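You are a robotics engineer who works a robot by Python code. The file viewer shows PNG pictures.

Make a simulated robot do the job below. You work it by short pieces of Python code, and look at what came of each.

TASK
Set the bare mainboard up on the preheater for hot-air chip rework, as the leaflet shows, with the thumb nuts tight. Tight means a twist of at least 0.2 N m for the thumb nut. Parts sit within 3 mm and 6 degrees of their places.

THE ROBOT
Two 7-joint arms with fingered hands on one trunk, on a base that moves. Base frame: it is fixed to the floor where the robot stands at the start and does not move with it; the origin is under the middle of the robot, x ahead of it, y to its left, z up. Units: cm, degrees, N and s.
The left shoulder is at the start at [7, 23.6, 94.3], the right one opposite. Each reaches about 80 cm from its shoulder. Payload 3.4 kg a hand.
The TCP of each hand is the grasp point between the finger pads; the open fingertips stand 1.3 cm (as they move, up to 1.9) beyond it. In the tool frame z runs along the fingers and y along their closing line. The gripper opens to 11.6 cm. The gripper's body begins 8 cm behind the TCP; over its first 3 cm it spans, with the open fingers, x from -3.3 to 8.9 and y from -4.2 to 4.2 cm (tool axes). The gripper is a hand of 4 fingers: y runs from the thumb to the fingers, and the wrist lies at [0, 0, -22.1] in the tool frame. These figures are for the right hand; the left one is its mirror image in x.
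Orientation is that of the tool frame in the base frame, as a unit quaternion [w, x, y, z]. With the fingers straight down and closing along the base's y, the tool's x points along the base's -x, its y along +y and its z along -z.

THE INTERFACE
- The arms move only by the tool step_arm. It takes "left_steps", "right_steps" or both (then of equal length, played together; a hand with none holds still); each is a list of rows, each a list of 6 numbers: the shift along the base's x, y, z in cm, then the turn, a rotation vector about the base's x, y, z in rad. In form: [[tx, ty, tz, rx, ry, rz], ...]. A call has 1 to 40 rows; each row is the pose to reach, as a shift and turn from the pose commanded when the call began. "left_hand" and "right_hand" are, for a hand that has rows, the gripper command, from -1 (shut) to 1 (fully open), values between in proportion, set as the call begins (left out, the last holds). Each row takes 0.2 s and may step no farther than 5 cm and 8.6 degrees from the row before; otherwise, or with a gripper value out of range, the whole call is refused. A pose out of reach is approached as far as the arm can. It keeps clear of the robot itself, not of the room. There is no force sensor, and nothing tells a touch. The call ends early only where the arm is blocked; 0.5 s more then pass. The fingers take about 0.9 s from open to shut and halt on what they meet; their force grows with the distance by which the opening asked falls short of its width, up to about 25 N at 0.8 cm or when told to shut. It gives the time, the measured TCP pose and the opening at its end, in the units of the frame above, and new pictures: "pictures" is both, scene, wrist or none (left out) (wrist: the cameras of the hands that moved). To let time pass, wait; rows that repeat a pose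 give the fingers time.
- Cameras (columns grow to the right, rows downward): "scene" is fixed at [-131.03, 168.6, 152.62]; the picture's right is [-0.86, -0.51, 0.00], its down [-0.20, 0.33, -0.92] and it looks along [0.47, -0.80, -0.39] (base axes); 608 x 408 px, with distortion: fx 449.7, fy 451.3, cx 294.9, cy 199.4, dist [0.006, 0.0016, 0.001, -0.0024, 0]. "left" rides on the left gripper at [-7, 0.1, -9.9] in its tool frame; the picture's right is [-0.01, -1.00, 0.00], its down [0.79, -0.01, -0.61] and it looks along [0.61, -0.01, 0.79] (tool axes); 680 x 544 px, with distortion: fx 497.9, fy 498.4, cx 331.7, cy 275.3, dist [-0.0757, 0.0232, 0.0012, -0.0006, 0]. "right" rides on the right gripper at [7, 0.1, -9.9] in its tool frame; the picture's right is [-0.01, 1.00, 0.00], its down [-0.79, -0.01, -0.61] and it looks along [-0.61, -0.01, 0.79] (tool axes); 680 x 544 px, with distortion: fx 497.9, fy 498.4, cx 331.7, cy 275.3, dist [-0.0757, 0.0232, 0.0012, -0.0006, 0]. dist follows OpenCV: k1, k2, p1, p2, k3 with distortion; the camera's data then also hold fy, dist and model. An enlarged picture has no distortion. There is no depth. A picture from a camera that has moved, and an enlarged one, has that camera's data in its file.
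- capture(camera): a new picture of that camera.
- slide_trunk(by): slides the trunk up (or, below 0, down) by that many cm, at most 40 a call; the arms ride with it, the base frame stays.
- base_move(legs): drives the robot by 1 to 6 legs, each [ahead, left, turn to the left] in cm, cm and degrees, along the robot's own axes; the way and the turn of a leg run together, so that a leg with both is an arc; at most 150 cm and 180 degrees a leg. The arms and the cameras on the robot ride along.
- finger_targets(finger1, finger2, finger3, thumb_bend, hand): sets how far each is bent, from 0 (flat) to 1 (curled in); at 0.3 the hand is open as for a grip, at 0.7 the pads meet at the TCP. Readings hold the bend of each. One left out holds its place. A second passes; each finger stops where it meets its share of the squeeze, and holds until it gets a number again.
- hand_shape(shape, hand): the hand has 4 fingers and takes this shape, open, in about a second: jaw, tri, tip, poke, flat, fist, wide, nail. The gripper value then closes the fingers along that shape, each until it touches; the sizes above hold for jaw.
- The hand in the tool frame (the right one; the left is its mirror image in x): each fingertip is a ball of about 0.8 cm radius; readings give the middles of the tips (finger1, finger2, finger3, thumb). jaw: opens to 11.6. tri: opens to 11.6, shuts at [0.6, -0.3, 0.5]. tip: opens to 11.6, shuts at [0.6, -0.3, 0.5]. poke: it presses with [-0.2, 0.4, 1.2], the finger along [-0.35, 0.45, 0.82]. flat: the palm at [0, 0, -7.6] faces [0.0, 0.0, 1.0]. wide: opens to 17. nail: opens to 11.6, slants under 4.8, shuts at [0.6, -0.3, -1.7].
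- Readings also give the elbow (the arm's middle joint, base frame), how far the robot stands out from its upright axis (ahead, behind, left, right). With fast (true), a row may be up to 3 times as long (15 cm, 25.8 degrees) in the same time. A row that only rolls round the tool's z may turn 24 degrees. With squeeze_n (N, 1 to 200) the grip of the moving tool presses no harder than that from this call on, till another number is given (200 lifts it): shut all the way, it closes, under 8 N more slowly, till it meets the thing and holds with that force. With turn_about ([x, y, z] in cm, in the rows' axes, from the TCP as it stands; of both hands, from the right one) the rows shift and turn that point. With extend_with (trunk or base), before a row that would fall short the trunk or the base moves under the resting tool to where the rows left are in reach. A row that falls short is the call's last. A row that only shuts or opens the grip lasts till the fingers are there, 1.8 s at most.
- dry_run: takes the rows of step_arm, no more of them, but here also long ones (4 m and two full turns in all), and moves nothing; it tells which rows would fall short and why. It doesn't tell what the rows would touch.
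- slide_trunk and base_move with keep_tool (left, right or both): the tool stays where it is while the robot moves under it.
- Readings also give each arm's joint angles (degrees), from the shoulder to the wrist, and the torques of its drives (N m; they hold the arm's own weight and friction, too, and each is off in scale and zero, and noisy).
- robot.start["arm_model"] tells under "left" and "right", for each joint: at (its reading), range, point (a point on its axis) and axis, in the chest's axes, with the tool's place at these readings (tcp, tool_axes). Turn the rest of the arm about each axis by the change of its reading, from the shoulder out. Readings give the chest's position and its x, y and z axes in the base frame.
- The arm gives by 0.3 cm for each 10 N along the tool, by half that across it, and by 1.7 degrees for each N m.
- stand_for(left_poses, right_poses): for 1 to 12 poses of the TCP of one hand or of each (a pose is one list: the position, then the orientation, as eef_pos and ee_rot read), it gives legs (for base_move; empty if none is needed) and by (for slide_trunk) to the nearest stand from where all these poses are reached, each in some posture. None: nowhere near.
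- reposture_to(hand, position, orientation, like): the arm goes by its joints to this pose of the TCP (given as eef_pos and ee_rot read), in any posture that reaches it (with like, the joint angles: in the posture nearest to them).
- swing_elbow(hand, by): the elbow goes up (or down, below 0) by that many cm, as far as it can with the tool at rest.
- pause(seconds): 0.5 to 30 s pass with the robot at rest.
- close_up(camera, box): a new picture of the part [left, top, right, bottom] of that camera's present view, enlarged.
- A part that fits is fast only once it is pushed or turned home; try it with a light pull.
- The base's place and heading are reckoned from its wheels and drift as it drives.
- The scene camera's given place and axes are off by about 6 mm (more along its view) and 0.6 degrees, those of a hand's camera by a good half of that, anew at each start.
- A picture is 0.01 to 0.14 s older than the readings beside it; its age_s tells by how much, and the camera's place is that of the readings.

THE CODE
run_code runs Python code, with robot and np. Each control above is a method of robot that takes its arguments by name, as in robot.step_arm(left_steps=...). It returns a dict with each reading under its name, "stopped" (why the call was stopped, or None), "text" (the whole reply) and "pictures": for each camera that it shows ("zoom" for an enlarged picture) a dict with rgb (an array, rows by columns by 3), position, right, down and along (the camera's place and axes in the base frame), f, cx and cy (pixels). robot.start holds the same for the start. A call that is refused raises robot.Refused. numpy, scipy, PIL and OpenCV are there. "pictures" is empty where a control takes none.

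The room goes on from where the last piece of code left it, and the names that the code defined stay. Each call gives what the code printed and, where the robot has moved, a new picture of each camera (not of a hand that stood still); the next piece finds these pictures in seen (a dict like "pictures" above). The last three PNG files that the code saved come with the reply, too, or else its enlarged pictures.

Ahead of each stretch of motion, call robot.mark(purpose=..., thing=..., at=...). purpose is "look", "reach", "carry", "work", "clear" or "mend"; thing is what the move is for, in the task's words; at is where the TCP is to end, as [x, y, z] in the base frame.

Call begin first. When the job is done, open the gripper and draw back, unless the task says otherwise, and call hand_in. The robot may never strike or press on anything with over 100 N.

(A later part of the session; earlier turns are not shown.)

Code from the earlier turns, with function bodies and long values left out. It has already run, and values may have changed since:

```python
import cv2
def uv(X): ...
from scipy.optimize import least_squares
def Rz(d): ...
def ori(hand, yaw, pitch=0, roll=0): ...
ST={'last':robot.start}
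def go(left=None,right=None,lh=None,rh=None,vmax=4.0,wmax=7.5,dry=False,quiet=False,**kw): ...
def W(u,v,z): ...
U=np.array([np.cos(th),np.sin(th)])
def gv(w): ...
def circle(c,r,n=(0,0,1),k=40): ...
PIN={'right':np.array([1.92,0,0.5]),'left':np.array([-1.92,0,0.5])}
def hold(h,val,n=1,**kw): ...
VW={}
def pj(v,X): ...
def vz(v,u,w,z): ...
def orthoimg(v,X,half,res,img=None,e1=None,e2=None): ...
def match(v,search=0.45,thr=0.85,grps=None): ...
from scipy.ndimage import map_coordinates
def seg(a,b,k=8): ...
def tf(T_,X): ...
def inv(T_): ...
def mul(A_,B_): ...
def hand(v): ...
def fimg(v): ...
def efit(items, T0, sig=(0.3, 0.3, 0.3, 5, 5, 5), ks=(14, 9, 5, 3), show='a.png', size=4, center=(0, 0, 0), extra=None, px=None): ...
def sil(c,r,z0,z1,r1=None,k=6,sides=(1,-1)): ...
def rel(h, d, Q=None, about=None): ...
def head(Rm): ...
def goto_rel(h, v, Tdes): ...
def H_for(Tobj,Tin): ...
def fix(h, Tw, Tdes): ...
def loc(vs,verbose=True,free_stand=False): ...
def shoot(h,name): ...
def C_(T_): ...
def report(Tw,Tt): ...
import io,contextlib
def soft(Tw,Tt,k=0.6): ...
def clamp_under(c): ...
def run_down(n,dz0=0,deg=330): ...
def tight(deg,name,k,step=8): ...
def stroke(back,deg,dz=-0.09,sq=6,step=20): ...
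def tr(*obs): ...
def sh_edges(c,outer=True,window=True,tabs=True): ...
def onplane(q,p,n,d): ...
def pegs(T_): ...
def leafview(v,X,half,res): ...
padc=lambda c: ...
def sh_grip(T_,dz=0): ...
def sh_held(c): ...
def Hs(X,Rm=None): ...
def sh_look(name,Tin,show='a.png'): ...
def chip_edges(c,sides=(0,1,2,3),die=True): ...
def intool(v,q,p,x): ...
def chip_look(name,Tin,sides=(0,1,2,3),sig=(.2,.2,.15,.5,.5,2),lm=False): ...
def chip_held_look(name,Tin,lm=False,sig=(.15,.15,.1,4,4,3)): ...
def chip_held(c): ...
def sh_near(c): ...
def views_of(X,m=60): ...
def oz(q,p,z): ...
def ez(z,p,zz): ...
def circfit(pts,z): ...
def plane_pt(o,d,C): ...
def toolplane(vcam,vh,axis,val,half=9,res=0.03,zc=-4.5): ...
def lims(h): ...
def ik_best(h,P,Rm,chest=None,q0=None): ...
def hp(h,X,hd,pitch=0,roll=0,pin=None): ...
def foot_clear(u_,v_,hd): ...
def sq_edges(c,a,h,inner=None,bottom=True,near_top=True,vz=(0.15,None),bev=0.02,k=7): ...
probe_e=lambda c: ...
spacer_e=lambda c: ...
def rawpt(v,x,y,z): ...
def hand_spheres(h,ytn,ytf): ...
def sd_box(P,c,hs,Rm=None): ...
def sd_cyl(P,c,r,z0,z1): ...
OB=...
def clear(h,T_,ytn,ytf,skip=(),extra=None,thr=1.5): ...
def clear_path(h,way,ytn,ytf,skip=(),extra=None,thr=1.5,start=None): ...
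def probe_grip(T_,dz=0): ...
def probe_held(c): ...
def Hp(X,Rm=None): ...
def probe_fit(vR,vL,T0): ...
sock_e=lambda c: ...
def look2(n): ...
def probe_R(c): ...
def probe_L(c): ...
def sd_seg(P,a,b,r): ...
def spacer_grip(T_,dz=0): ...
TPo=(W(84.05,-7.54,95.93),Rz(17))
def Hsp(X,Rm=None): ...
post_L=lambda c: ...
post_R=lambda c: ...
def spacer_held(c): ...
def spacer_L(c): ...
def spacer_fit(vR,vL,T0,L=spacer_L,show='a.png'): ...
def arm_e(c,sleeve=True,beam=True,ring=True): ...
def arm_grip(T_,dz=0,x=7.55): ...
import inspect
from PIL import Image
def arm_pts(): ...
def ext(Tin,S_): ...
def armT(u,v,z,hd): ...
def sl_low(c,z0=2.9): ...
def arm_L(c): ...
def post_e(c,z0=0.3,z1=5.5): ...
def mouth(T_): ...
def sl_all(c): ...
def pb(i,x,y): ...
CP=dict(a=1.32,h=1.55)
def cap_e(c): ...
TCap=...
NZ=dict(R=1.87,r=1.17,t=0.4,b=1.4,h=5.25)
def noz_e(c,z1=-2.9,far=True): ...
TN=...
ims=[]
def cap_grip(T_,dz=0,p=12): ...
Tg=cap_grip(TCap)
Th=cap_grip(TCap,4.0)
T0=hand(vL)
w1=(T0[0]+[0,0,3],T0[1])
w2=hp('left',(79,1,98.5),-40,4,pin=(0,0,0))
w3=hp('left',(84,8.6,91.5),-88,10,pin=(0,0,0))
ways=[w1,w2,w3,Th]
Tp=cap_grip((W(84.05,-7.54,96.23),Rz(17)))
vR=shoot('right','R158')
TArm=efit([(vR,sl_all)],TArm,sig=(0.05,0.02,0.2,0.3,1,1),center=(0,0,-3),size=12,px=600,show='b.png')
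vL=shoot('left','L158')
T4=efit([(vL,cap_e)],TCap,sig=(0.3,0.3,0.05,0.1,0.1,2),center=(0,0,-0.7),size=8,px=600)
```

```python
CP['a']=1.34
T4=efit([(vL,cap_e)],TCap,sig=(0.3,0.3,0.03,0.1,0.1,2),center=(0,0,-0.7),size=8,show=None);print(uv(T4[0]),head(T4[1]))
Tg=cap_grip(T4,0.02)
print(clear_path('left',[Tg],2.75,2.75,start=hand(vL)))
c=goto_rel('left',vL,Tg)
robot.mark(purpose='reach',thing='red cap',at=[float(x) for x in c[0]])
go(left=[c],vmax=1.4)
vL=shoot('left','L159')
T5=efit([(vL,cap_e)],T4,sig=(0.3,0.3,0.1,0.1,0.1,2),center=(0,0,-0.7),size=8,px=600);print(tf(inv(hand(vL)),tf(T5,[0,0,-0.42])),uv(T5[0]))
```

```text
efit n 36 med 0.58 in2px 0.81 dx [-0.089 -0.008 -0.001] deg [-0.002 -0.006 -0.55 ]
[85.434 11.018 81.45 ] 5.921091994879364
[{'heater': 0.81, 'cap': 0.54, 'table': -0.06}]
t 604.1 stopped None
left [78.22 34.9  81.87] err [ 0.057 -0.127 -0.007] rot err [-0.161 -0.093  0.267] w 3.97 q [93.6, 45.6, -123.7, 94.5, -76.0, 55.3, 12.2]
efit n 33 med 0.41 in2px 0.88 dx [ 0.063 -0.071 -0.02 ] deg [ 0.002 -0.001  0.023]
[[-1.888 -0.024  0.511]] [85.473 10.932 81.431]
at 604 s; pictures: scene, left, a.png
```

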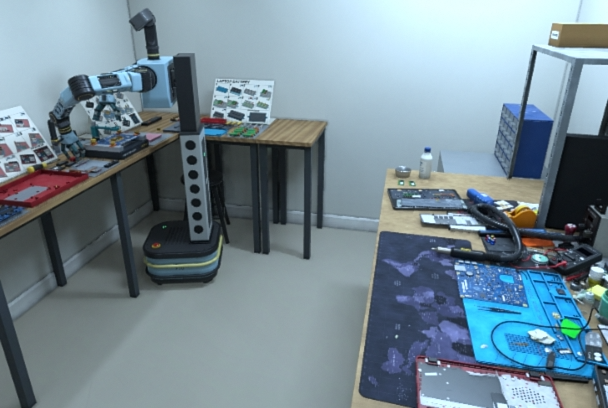

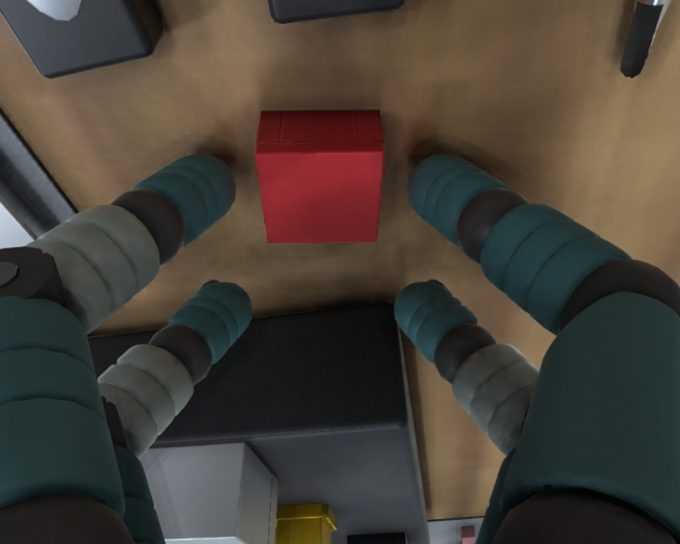

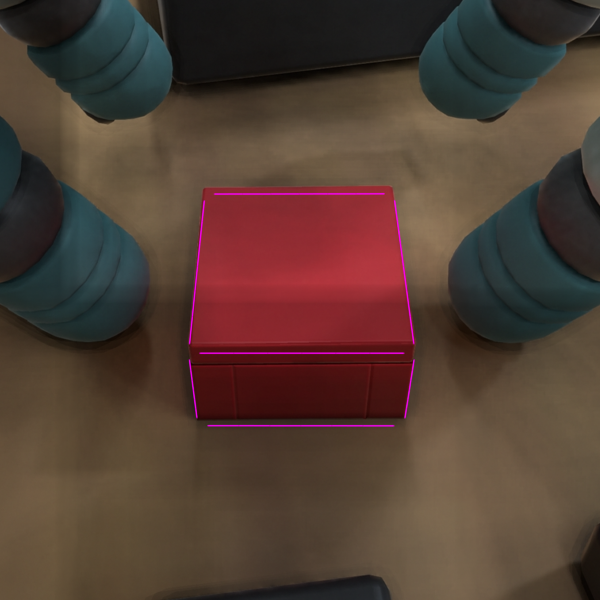

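```python
T5=efit([(vL,cap_e)],T4,sig=(0.3,0.3,0.1,0.1,0.1,2),ks=(30,20,12,6,3),show=None);print(tf(inv(hand(vL)),tf(T5,[0,0,-0.42])),uv(T5[0]))
p=tf(inv(hand(vL)),tf(T5,[0,0,-0.42]))[0]
if abs(p[0]+1.9)<0.3 and p[2]<0.65:
    hold('left',-1,n=7,squeeze_n=8)
    vL=shoot('left','L160')
    T5=efit([(vL,cap_e)],T5,sig=(0.3,0.3,0.1,2,2,2),ks=(24,14,8,3),center=(0,0,-0.7),size=8,px=600);print(tf(inv(hand(vL)),tf(T5,[0,0,-0.42])),uv(T5[0]),head(T5[1]),T5[1][:,2])
```

```text
efit n 49 med 0.44 in2px 1.00 dx [ 0.077 -0.092  0.095] deg [0.003 0.011 0.612]
[[-1.841 -0.035  0.404]] [85.479 10.907 81.545]
t 606.6 None w 1.51 [[-1.87, 1.93, 0.42], [1.94, 0.51, 0.42], [1.9, -0.66, 0.42], [-1.79, -1.76, 0.37]] [0.62, 0.72, 0.71, 0.62]
efit n 49 med 0.38 in2px 1.00 dx [-0.038  0.013  0.114] deg [ 0.622 -0.427 -0.197]
[[-1.84   0.006  0.303]] [85.447 10.931 81.659] 6.332946320179971 [-0.007 -0.011  1.   ]
at 607 s; pictures: scene, left, a.png
```

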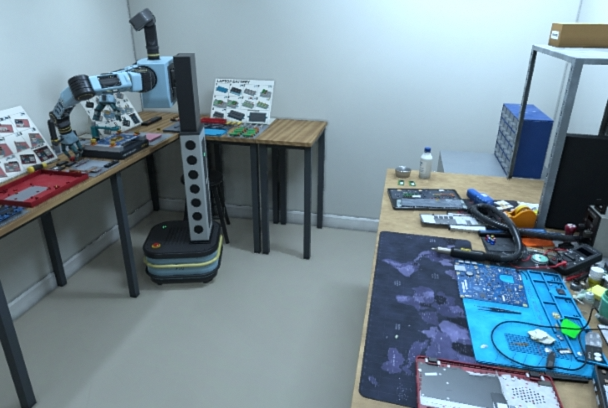

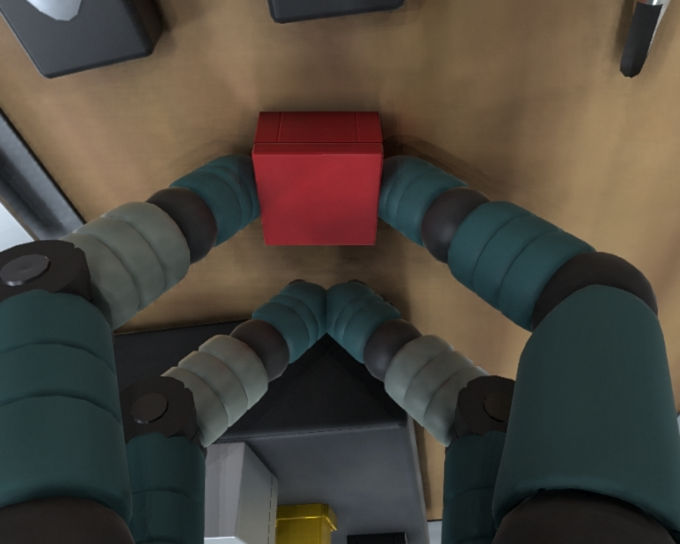

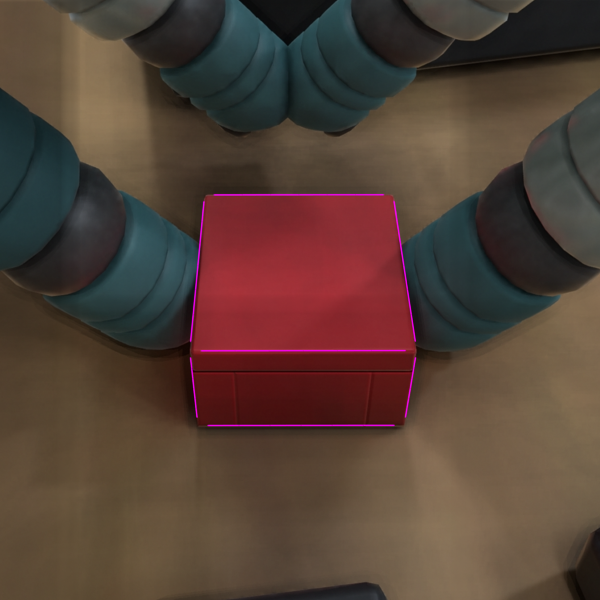

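```python
Cin=mul(inv(hand(vL)),T5)
cap_pts=np.array([(x,y,z,0.05) for x in (-1.3,1.3) for y in (-1.3,1.3) for z in (-1.5,-0.05)])
ways=[H_for((T5[0]+[0,0,3],T5[1]),Cin),H_for(armT(85.2,10,91,8),Cin),H_for(armT(84.6,3,98.3,13),Cin),H_for(armT(84.05,-5.5,99.2,17),Cin),H_for(armT(84.05,-7.54,98.3,17),Cin)]
cp=clear_path('left',ways,1.9,0.65,skip=('cap','table'),extra=ext(Cin,cap_pts),start=hand(vL));print(cp)
cs=[goto_rel('left',vL,w) for w in ways]
if min(min(o.values(),default=9) for o in cp)>0.5:
    robot.mark(purpose='carry',thing='red cap',at=[float(x) for x in cs[-1][0]])
    go(left=cs,vmax=2.6)
    vR,vL=look2(161)
    Tw=efit([(vR,cap_e),(vL,cap_e)],mul(hand(vL),Cin),sig=(0.3,0.3,0.3,3,3,3),ks=(24,14,8,3),center=(0,0,-1.5),size=8,px=700)
    Tt=(W(84.03,-7.54,98.3),Rz(17));report(Tw,Tt)
```

```text
[{'heater': 0.89}, {'heater': 0.94}, {}, {}, {'post': 1.05}]
t 609.7 stopped None
left [82.92 16.97 98.61] err [ 0.005 -0.153  0.063] rot err [ 0.313 -0.113 -0.191] w 1.51 q [113.8, 28.7, -113.5, 111.1, -66.3, 62.3, 54.8]
R161 n 8 med 0.36 out 0 d_est [ 0.093  0.017 -0.064] [-0.018 -0.049 -0.012] d_cmd [ 0.038  0.109 -0.051] [ 0.108 -0.178 -0.014]
L161 n 10 med 0.16 out 0 d_est [ 0.057  0.063 -0.012] [0.003 0.01  0.072] d_cmd [ 0.081 -0.041  0.017] [ 0.301 -0.122 -0.133]
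efit n 80 med 0.75 in2px 0.85 dx [ 0.001 -0.014 -0.018] deg [ 0.48  -0.249 -0.112]
off [ 0.048 -0.104  0.036] yaw -0.44 up [-0.008 -0.013  1.   ]
at 610 s; pictures: scene, left, a.png
```

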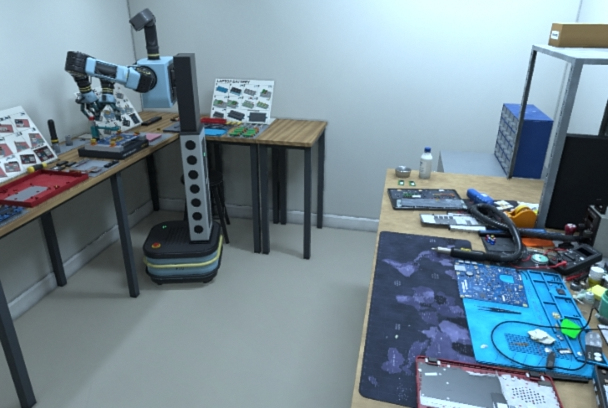

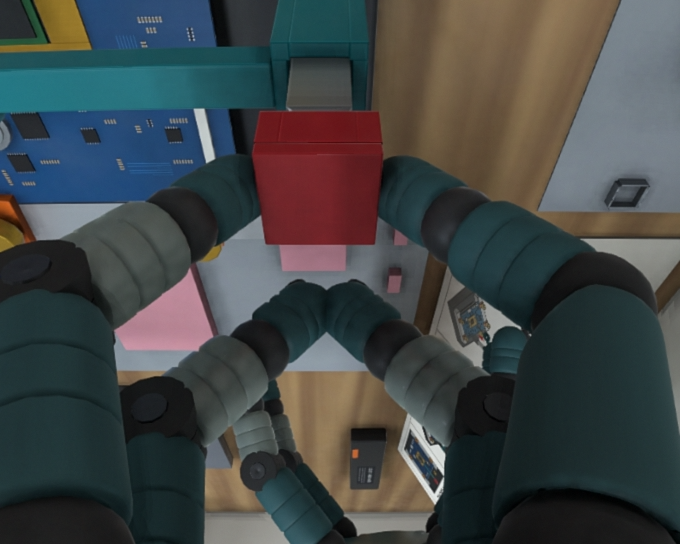

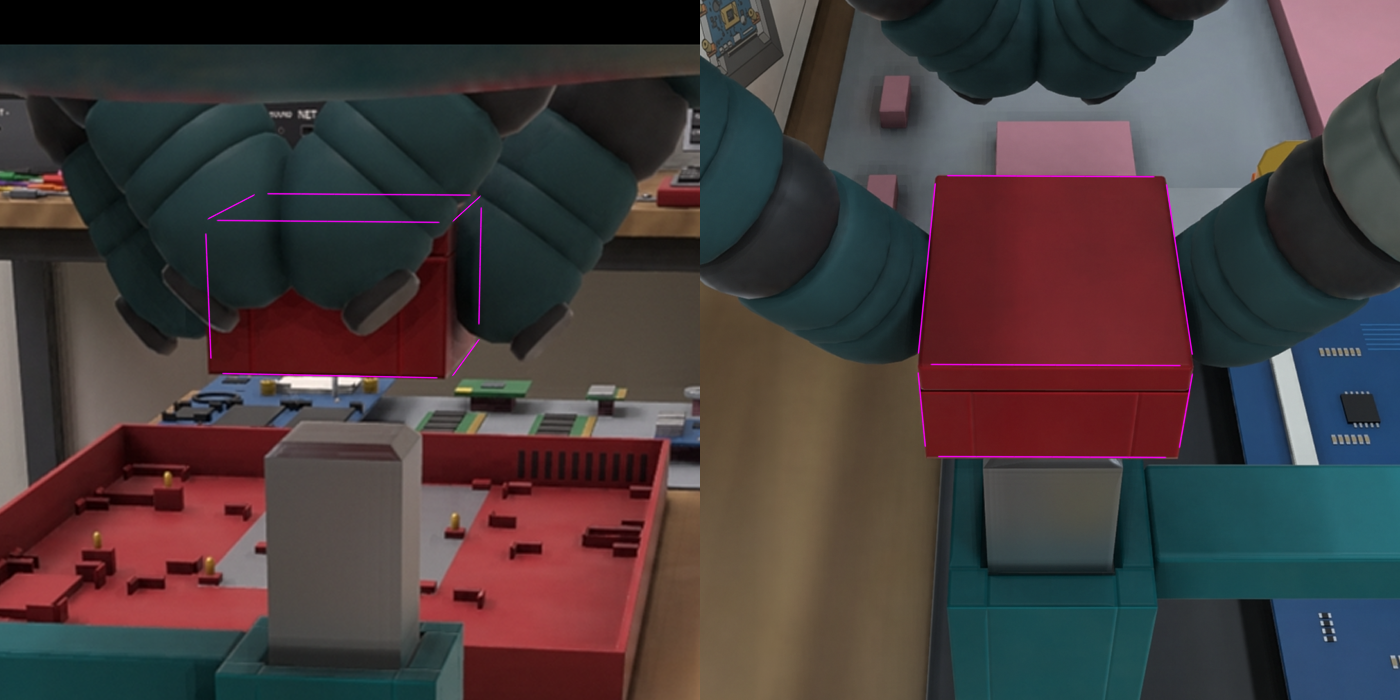

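```python
def post_top(c):
    cs=[x for x in sq_edges(c,0.8,11,vz=(0.3,2.3),bottom=False,k=9) if x[:,2].max()<-0.2]
    s=np.sign(c[1]);return cs+[seg([-.6,s*0.8,-0.17],[.6,s*0.8,-0.17],7)]
Tp_=efit([(vR,post_top),(vL,post_top)],TPo,sig=(0.2,0.2,0.2,0.2,0.2,0.5),ks=(8,5,3),center=(0,0,-1.5),size=5,px=600,show='b.png');print(uv(Tp_[0]),head(Tp_[1]))
def sl_top(c): return [x for x in sq_edges(c,1.34,5.5,vz=(1.3,3.5),bottom=False) if not (abs(x[:,1].mean()+np.sign(c[1])*1.32)<0.1 and x[:,2].max()>-0.1) and not (x[:,0].mean()>1.2 and x[:,2].max()>-0.1)]
Ts_=efit([(vR,sl_top),(vL,sl_top)],TArm,sig=(0.2,0.2,0.2,0.3,0.3,1),ks=(8,5,3),center=(0,0,-1.5),size=6,px=600,show='c.png');print(uv(Ts_[0]),head(Ts_[1]))
```

```text
efit n 49 med 0.65 in2px 0.98 dx [-0.013 -0.034  0.015] deg [-0.042 -0.017 -0.262]
[84.027 -7.568 95.945] 16.73821451638259
efit n 50 med 0.60 in2px 1.00 dx [ 0.02  -0.013  0.043] deg [-0.059 -0.063  0.044]
[84.034 -7.571 93.457] -163.6791527763496
at 610 s; pictures: b.png, c.png
```

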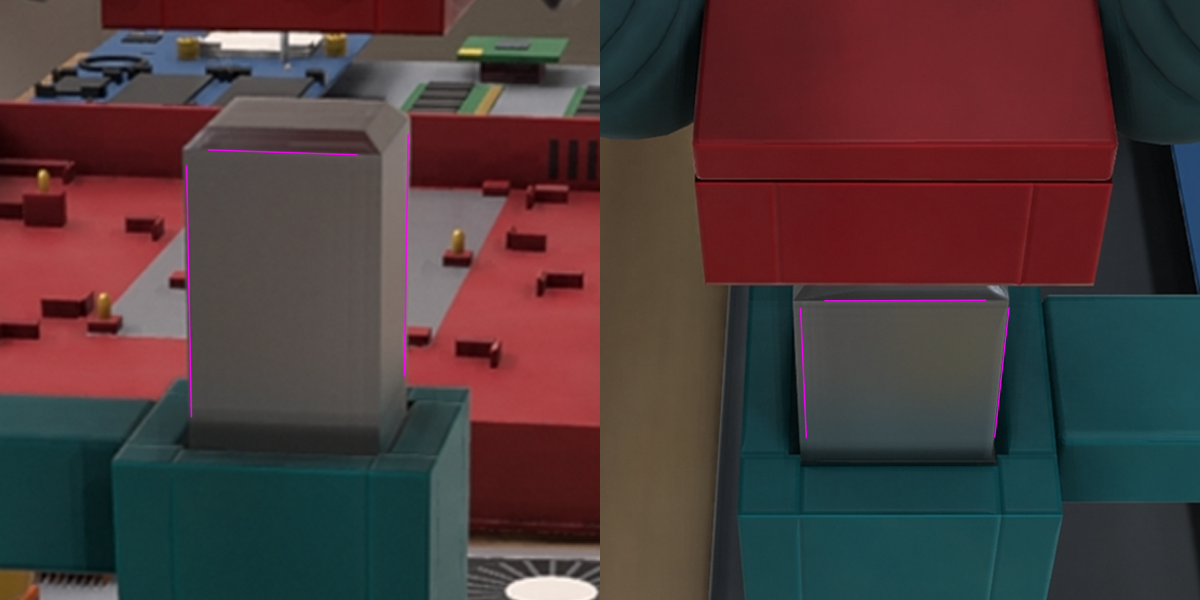

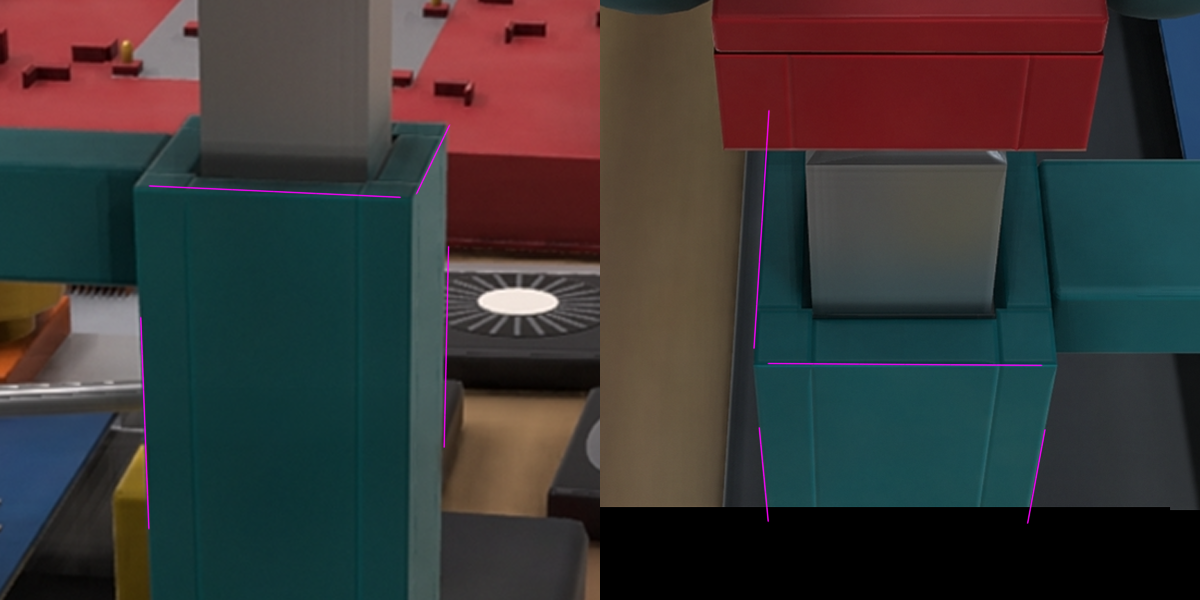

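```python
Cin=mul(inv(hand(vL)),Tw)
def cmouth(T_): return (tf(T_,[0,0,-1.55])[0],T_[1])
Tt=(W(84.03,-7.57,96.2),Rz(16.9))
c=fix('left',soft(cmouth(Tw),Tt,0.6),Tt)
robot.mark(purpose='carry',thing='red cap onto the post',at=[float(x) for x in c[0]])
go(left=[c],vmax=0.4)
vR,vL=look2(162)
def cap_R(c): return [x for x in sq_edges(c,CP['a'],CP['h'],k=7,vz=(1.0,None)) if x[:,2].max()<-0.5]
Tw=efit([(vR,cap_R),(vL,cap_e)],mul(hand(vL),Cin),sig=(0.3,0.3,0.3,3,3,3),ks=(14,8,3),center=(0,0,-1.5),size=6,px=600)
report(cmouth(Tw),Tt)
```

```text
t 610.6 stopped None
left [82.93 17.15 98.05] err [ 0.044 -0.022  0.067] rot err [ 0.373  0.066 -0.011] w 1.51 q [112.9, 29.1, -113.8, 110.9, -66.5, 61.7, 54.5]
R162 n 9 med 0.32 out 0 d_est [ 0.086  0.019 -0.061] [-0.025 -0.021 -0.014] d_cmd [ 0.046  0.092 -0.052] [ 0.107 -0.142 -0.02 ]
L162 n 7 med 0.14 out 0 d_est [ 0.1    0.044 -0.044] [ 0.025 -0.066  0.074] d_cmd [0.07  0.015 0.016] [ 0.372 -0.091  0.035]
efit n 77 med 0.58 in2px 0.88 dx [ 0.002  0.001 -0.004] deg [-0.41   0.413 -0.098]
off [ 0.014  0.03  -0.004] yaw 0.07 up [0.009 0.003 1.   ]
at 611 s; pictures: scene, left, a.png
```

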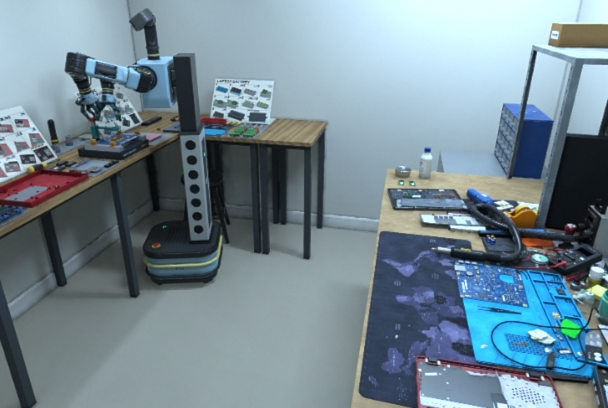

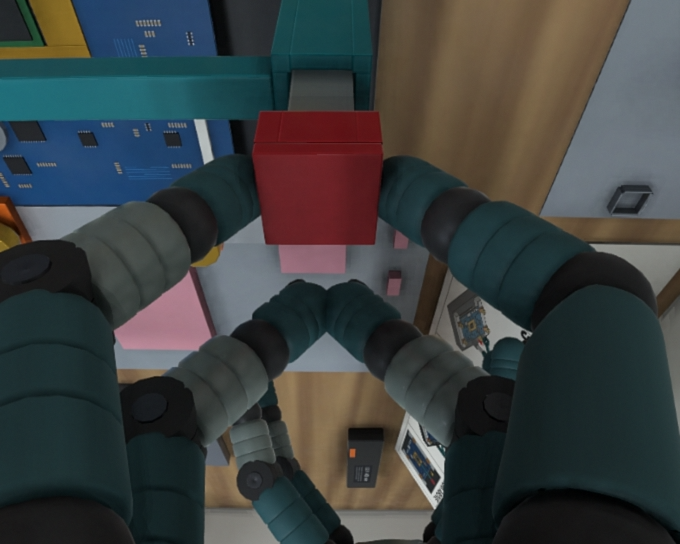

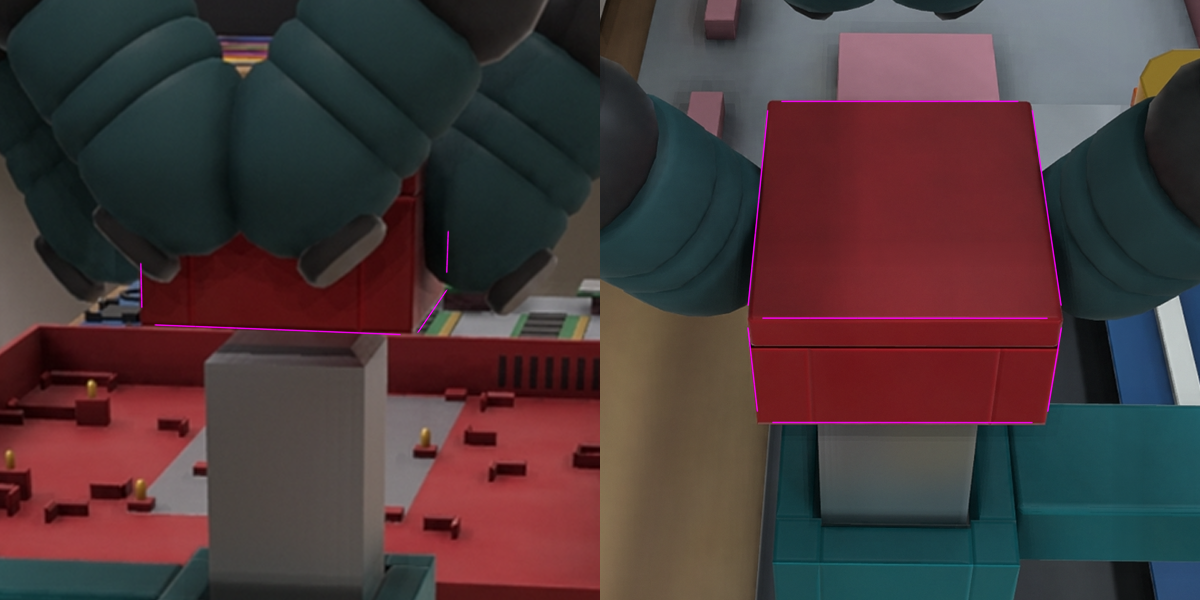

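```python
Cin=mul(inv(hand(vL)),Tw)
c=rel('left',[0,0,-1.52])
robot.mark(purpose='carry',thing='red cap onto the post',at=[float(x) for x in c[0]])
go(left=[c],vmax=0.35)
vR,vL=look2(163)
Tw=efit([(vR,cap_R),(vL,cap_e)],mul(hand(vL),Cin),sig=(0.3,0.3,0.3,3,3,3),ks=(14,8,3),center=(0,0,-1.5),size=6,px=600)
report(cmouth(Tw),Tt);print(uv(Tw[0]))
```

```text
t 612.0 stopped None
left [82.87 17.05 96.5 ] err [-0.016 -0.121  0.037] rot err [ 0.373  0.066 -0.011] w 1.54 q [111.4, 28.5, -114.9, 110.8, -68.2, 60.1, 54.9]
R163 n 9 med 0.28 out 0 d_est [ 0.092  0.025 -0.059] [-0.023 -0.025 -0.016] d_cmd [ 0.033  0.094 -0.04 ] [ 0.111 -0.152 -0.022]
L163 n 6 med 0.32 out 0 d_est [ 0.062  0.041 -0.037] [ 0.038 -0.052 -0.008] d_cmd [ 0.107 -0.036  0.022] [ 0.41  -0.022  0.006]
efit n 74 med 0.53 in2px 0.96 dx [-0.008  0.022  0.052] deg [ 0.338 -0.23   0.21 ]
off [ 0.039  0.001 -1.464] yaw 0.25 up [ 0.005 -0.002  1.   ]
[84.076 -7.572 96.286]
at 612 s; pictures: scene, left, a.png
```

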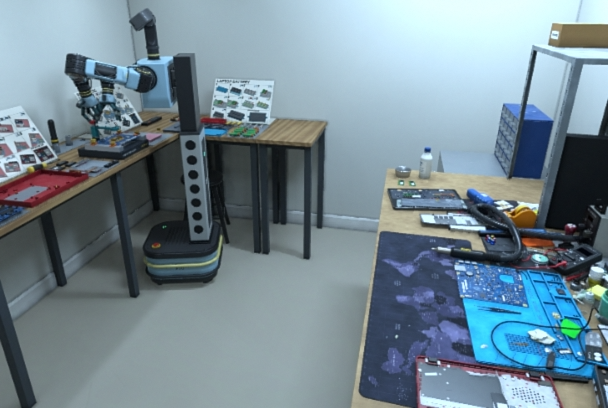

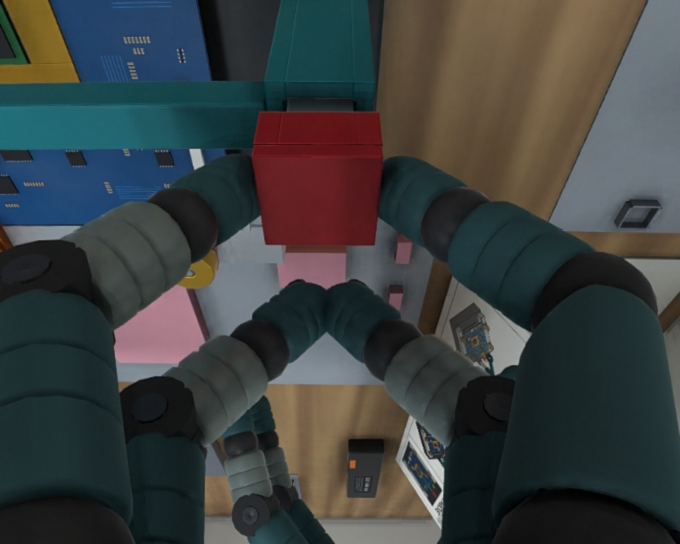

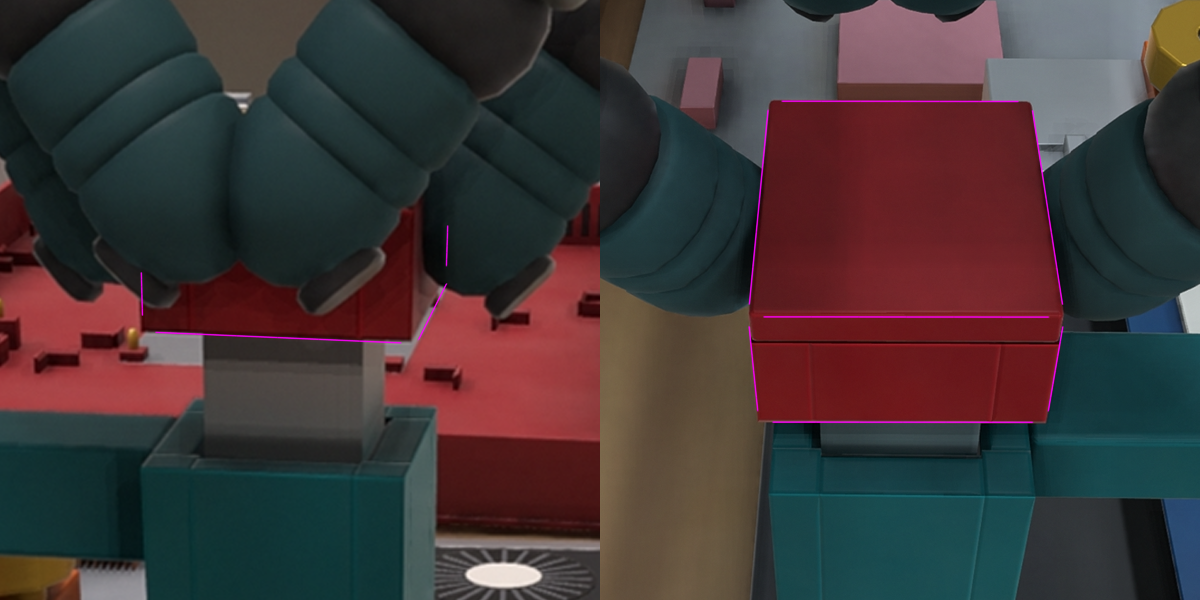

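```python
TCapF=Tw
OB['cap']=lambda P:sd_box(P,np.array([84.05,-7.56,95.5]),np.array([1.37,1.37,.8]))
Ring=tf(TArm,[12.2,0,0])[0];print(uv(Ring))
def noz_grip(X,hd,p,dz=0): 
    Rg=ori('right',17+hd,p);return (np.array(X)+[0,0,-0.25+dz]-Rg@np.array([1.9,0,0.42]),Rg)
for hd in (20,30,40,50):
  for p in (10,15,20):
    Tg=noz_grip(TN[0],hd,p);Tp=noz_grip(Ring+[0,0,0.9],hd,p)
    a=ik_best('right',*C_(Tg));b=ik_best('right',*C_(Tp))
    print(hd,p,clear('right',Tg,3.3,3.3,thr=2.5,skip=('nozzle',)),clear('right',(Tg[0]+[0,0,5],Tg[1]),3.3,3.3,thr=2.5,skip=('nozzle',)),'ik %.2f %.0f | %.2f %.0f'%(a[1],a[2],b[1],b[2]))
To=hp('left',(72.5,8,97),-90,28,pin=(0,0,0));print(ik_best('left',*C_(To)),clear('left',To,6.6,6.6,thr=4))
```

```text
[71.825 -7.185 93.362]
20 10 {'wand': -0.1} {'wand': -0.1} ik 0.00 34 | 0.00 24
20 15 {'wand': 0.2} {'wand': 0.2} ik 0.00 38 | 0.00 23
20 20 {'wand': 0.54} {'wand': 0.54} ik 0.00 42 | 0.00 21
30 10 {'wand': 0.38, 'wall': 2.2} {'wand': 0.38, 'wall': 2.2} ik 0.00 35 | 0.00 25
30 15 {'wand': 0.72} {'wand': 0.72} ik 0.00 39 | 0.00 25
30 20 {'wand': 0.97} {'wand': 0.97} ik 0.00 43 | 0.00 24
40 10 {'wand': 0.79, 'wall': 1.75} {'wand': 0.96, 'wall': 1.75} ik 0.00 35 | 0.00 26
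40 15 {'wand': 0.88, 'wall': 2.07} {'wand': 1.08, 'wall': 2.07} ik 0.00 40 | 0.00 26
40 20 {'wand': 1.04, 'wall': 2.41} {'wand': 1.17, 'wall': 2.41} ik 0.00 44 | 0.00 23
50 10 {'wand': 1.15, 'wall': 1.47} {'wand': 1.38, 'wall': 1.47} ik 0.00 35 | 0.00 25
50 15 {'wand': 1.24, 'wall': 1.74} {'wand': 1.45, 'wall': 1.74} ik 0.00 41 | 0.00 25
50 20 {'wand': 1.4, 'wall': 2.03} {'wand': 1.55, 'wall': 2.03} ik 0.00 45 | 0.00 22
(array([ 104.514,   85.354, -111.173,  128.016,  -66.802,   73.024,   19.864]), np.float64(0.0026355111228614325), np.float64(15.984004232953481)) {}
at 612 s; pictures: none, as the robot has not moved
```

```python
Th=noz_grip(TN[0],45,15,4.5)
wr=[hp('right',(92,-18.5,96),70,19,pin=(0,0,0)),hp('right',(101.5,-16,94),48,15,pin=(0,0,0)),Th]
print(clear_path('right',wr,3.3,3.3,thr=3),clear_path('right',wr[:1],6.6,6.6,thr=3))
T0=hand(vL)
To=hp('left',(73,8,97),-92,27,pin=(0,0,0))
wl=[(T0[0]+[0,0,2.8],T0[1]),hp('left',(81,-2,100),-90,18,pin=(0,0,0)),To]
print(clear_path('left',wl,2.7,2.7,thr=3,start=T0),clear_path('left',wl,6.6,6.6,thr=3,start=T0))
go(left=[C_(w) for w in wl],right=[C_(w) for w in wr],dry=True)
print(uv(np.array(ST['last']['right_elbow'])))
```

```text
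[{}, {}, {'wand': 1.23, 'wall': 1.89}] [{}]
[{'post': 1.07, 'arm': 1.32, 'cap': 0.5}, {'post': 2.17, 'cap': 1.52}, {}] [{'arm': 1.38}, {}, {}]
9 rows every row is in reach
left fingertips at the last pose, as now bent (base frame): [[64.9, 31.0, 95.7], [67.1, 28.1, 97.4], [68.3, 28.5, 97.4], [68.5, 31.9, 95.8]]
right fingertips at the last pose, as now bent (base frame): [[98.9, 23.5, 89.8], [100.6, 26.7, 90.8], [112.3, 20.6, 90.7], [110.6, 17.4, 89.8]]
[ 81.716 -60.881 116.83 ]
at 612 s; pictures: scene
```

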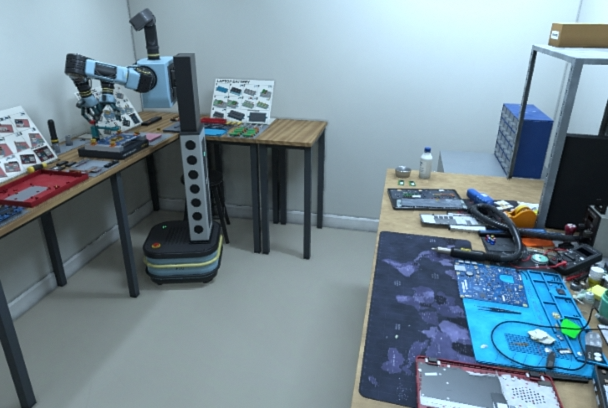

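```python
robot.mark(purpose='clear',thing='red cap',at=[float(x) for x in C_(To)[0]])
hold('left',1)
vR=shoot('right','R164');match(vR,0.45,0.85);loc([vR])
Tc_=efit([(vR,cap_e)],TCapF,sig=(0.1,0.02,0.3,1,1,1),ks=(14,8,3),center=(0,0,-1.5),size=6,px=600,show='b.png');print(uv(Tc_[0]),Rz(-18)@Tc_[1][:,2])
if abs(Tc_[0][2]-96.27)<0.2:
    robot.mark(purpose='reach',thing='nozzle',at=[float(x) for x in C_(Th)[0]])
    go(left=[C_(w) for w in wl],right=[C_(w) for w in wr],rh=gv(5.0),vmax=2.4,wmax=6)
    vL=shoot('left','L165');match(vL,0.45,0.85);loc([vL])
    vR=shoot('right','R165')
    T6=efit([(vR,noz_e)],TN,sig=(0.4,0.4,0.1,0.3,0.3,0.01),ks=(30,20,12,6,3),center=(0,0,-2),size=9,px=600);print(uv(T6[0]))
```

```text
t 613.4 None w 11.55 [[-1.88, 6.6, 0.47], [1.88, 6.49, 0.47], [1.99, -6.54, 0.5], [-1.85, -6.55, 0.51]] [0.3, 0.3, 0.3, 0.3]
R164 n 8 med 0.37 out 0 d_est [ 0.087  0.02  -0.058] [-0.021 -0.047 -0.008] d_cmd [ 0.057  0.098 -0.049] [ 0.109 -0.166 -0.016]
efit n 56 med 0.35 in2px 0.93 dx [-0.039 -0.001  0.037] deg [ 0.506 -0.161 -0.133]
[84.039 -7.561 96.323] [-0.001 -0.01   1.   ]
t 617.3 stopped None
left [67.09 30.23 97.01] err [0.004 0.1   0.075] rot err [-0.017 -0.055 -0.038] w 11.55 q [112.7, 82.9, -119.4, 127.5, -66.6, 72.4, 19.1]
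right [105.57  21.93  90.89] err [0.031 0.017 0.231] rot err [-0.162 -0.039  0.252] w 4.96 q [81.0, 19.7, -89.5, 68.6, 77.2, -70.6, -67.5]
L165 n 32 med 0.16 out 0 d_est [ 0.063  0.028 -0.133] [0.019 0.018 0.136] d_cmd [ 0.064  0.144 -0.079] [ 0.101 -0.103  0.11 ]
efit n 64 med 0.82 in2px 0.91 dx [-0.076  0.001  0.182] deg [ 0.055  0.005 -0.   ]
[105.659 -12.972  85.756]
at 617 s; pictures: scene, right, left, b.png, a.png
```

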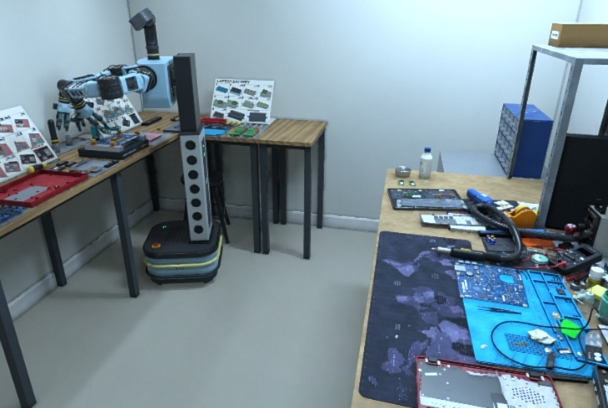

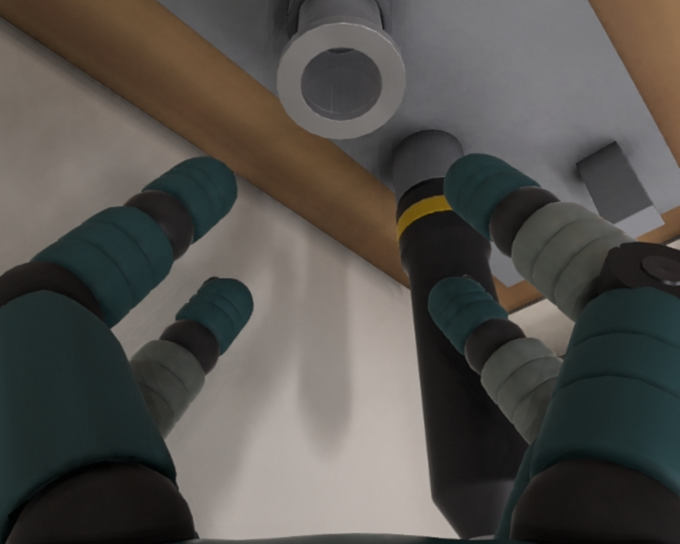

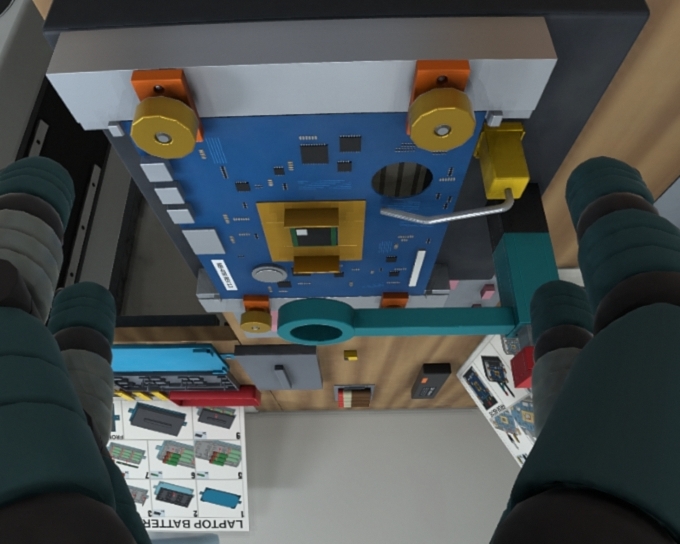

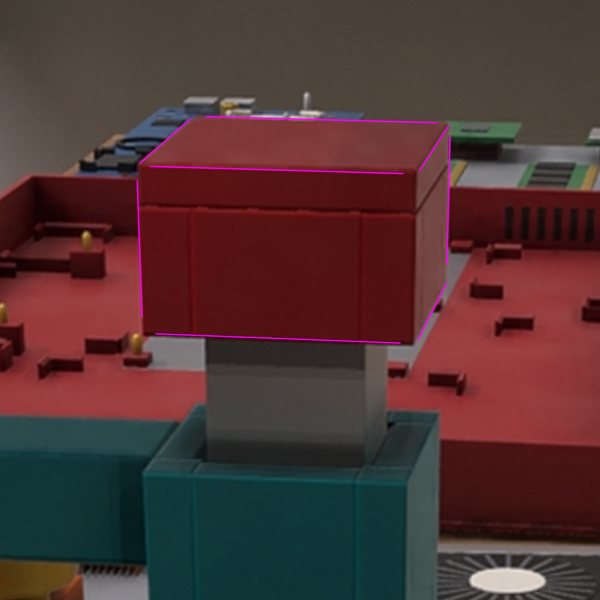

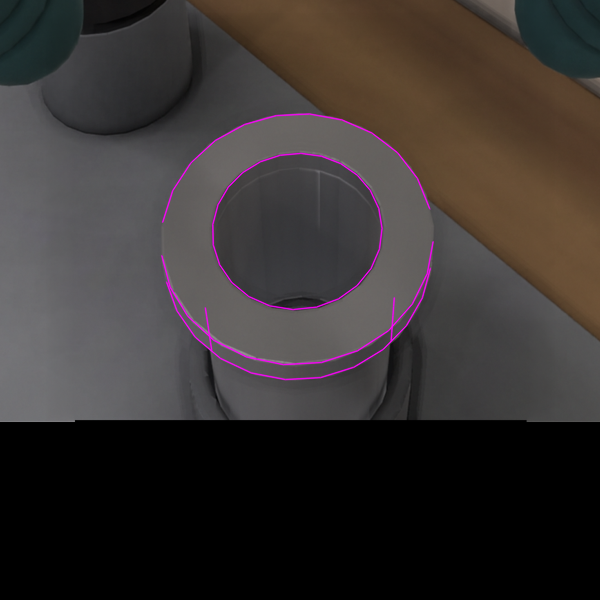

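```python
def edge_pts(v,curve,k=4):
    im=fimg(v);p=pj(v,curve);t=np.gradient(p,axis=0);t/=np.linalg.norm(t,axis=1)[:,None];nn=np.c_[-t[:,1],t[:,0]]
    s=np.arange(-k-1,k+1.01,0.5);g=0
    for dt in (-2,0,2):
        q=p[:,None,:]+nn[:,None,:]*s[None,:,None]+t[:,None,:]*dt
        g=g+np.stack([map_coordinates(im[...,ch],[q[...,1],q[...,0]],order=1) for ch in range(3)],-1)
    g=np.linalg.norm(g[:,2:]-g[:,:-2],axis=-1)/3;s=s[1:-1];j=g.argmax(1);ok=(j>0)&(j<len(s)-1)&(g.max(1)>1.5)
    return (p+nn*s[j][:,None])[ok]
for n in ['L157','L156','L153','L150','L151','R165']:
    v=VW[n]
    with contextlib.redirect_stdout(io.StringIO()): T_=efit([(v,noz_e)],TN if n[0]=='L' else T6,sig=(0.3,0.3,0.01,0.1,0.1,0.01),ks=(20,12,6,3),show=None)
    out=[]
    for r in (NZ['r'],NZ['R']):
        p=edge_pts(v,tf(T_,circle([0,0,0],r,k=72)),5);P=np.array([uv(vz(v,*q,85.55))[:2] for q in p])
        s=least_squares(lambda x:np.linalg.norm(P-x[:2],axis=1)-x[2],np.r_[P.mean(0),r],loss='soft_l1',f_scale=0.02);out.append(s.x)
    print(n,out)
```

```text
L157 [array([105.762, -13.005,   1.175]), array([105.773, -13.008,   1.912])]
L156 [array([105.801, -13.008,   1.179]), array([105.814, -13.011,   1.912])]
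L153 [array([105.753, -12.998,   1.176]), array([105.749, -12.982,   1.91 ])]
L150 [array([105.642, -13.088,   1.187]), array([105.644, -13.093,   1.897])]
L151 [array([105.643, -13.053,   1.186]), array([105.639, -13.061,   1.899])]
R165 [array([105.748, -12.885,   1.2  ]), array([105.755, -12.885,   1.9  ])]
at 617 s; pictures: none, as the robot has not moved
```

```python
NZ.update(R=1.9,r=1.19,b=1.36)
def noz_top(c): return noz_e(c)[:4]
T6=efit([(vR,noz_top)],(np.r_[T6[0][:2],85.55],np.eye(3)),sig=(0.4,0.4,0.1,0.3,0.3,0.01),ks=(30,20,12,6,3),show=None);print(uv(T6[0]))
Tg=noz_grip(T6[0],45,15,0.0)
cp=clear_path('right',[Tg],3.3,3.3,start=hand(vR));print(cp)
c=goto_rel('right',vR,Tg)
if min(cp[0].values())>0.4:
    robot.mark(purpose='reach',thing='nozzle',at=[float(x) for x in c[0]])
    go(right=[c],vmax=1.4)
    vR=shoot('right','R166')
    T7=efit([(vR,noz_e)],T6,sig=(0.4,0.4,0.3,0.3,0.3,0.01),ks=(30,20,12,6,3),center=(0,0,-1),size=9,px=700);print(uv(T7[0]),tf(inv(hand(vR)),tf(T7,[0,0,-0.2])),vR['tips'])
```

```text
efit n 61 med 0.68 in2px 0.97 dx [0.05  0.099 0.025] deg [-0.027 -0.01  -0.   ]
[105.737 -12.893  85.575]
[{'wand': 0.93, 'nozzle': 0.56}]
t 618.6 stopped None
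right [105.42  22.07  86.05] err [-0.065  0.144  0.043] rot err [ 0.038 -0.141  0.072] w 4.96 q [76.3, 18.2, -90.7, 65.4, 74.2, -65.9, -67.5]
efit n 66 med 0.71 in2px 0.95 dx [-0.062 -0.038 -0.041] deg [-0.037 -0.007 -0.   ]
[105.666 -12.909  85.534] [[ 1.947 -0.085  0.334]] [[ 1.92  3.26  0.56]
 [-1.88  3.29  0.43]
 [-1.96 -3.23  0.54]
 [ 1.81 -3.26  0.46]]
at 619 s; pictures: scene, right, a.png
```

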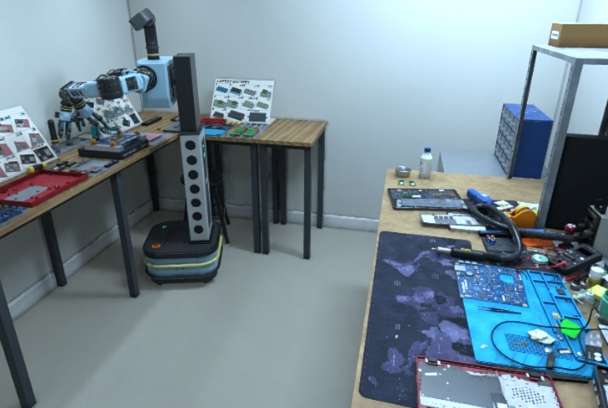

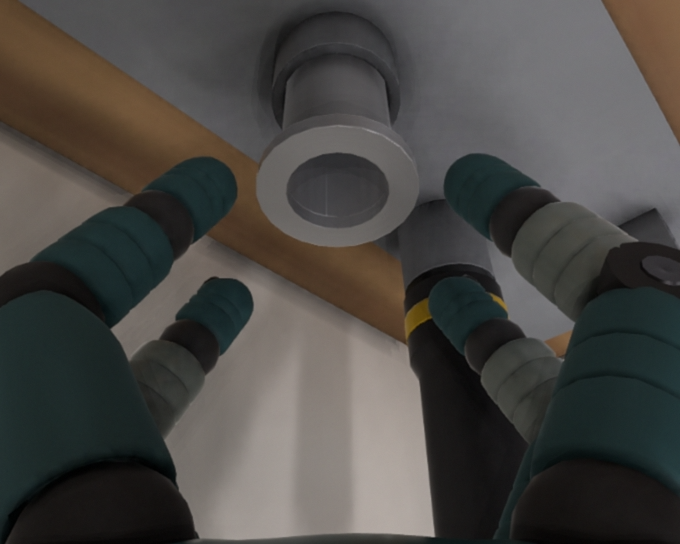

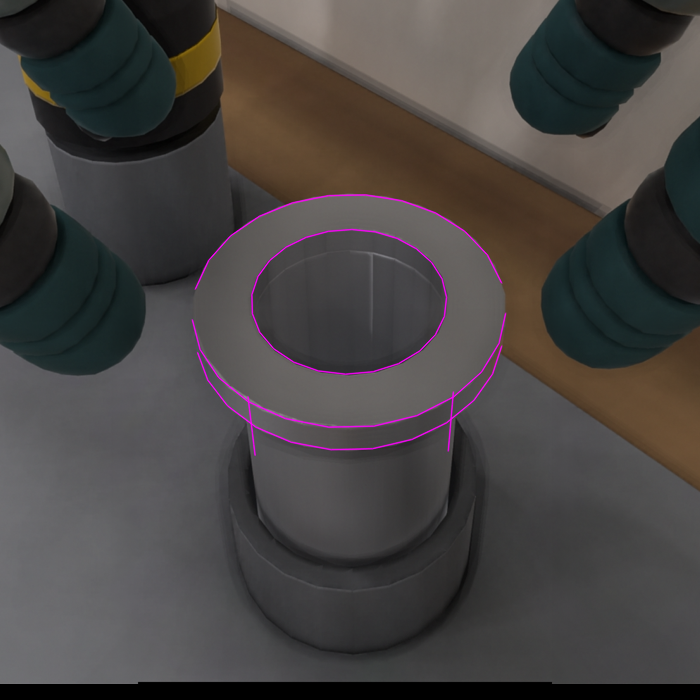

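```python
NZ['b']=1.4
hold('right',-1,n=7,squeeze_n=8)
vR=shoot('right','R167')
def noz_R(c): return noz_e(c)[:4]+sil(c,NZ['b'],-2.0,-3.3)
T8=efit([(vR,noz_R)],T7,sig=(0.4,0.4,0.3,2,2,0.01),ks=(20,12,6,3),center=(0,0,-1),size=9,px=700);print(uv(T8[0]),Rz(-18)@T8[1][:,2],tf(inv(hand(vR)),tf(T8,[0,0,-0.2])))
```

```text
t 621.0 None w 2.1 [[1.85, 2.32, 0.4], [-1.93, 0.79, 0.43], [-1.87, -0.43, 0.52], [1.83, -2.45, 0.36]] [0.59, 0.7, 0.72, 0.58]
efit n 40 med 0.69 in2px 0.75 dx [-0.079 -0.048 -0.026] deg [-2.93   1.396  0.   ]
[105.576 -12.931  85.508] [0.039 0.042 0.998] [[ 2.039 -0.042  0.336]]
at 621 s; pictures: scene, right, a.png
```

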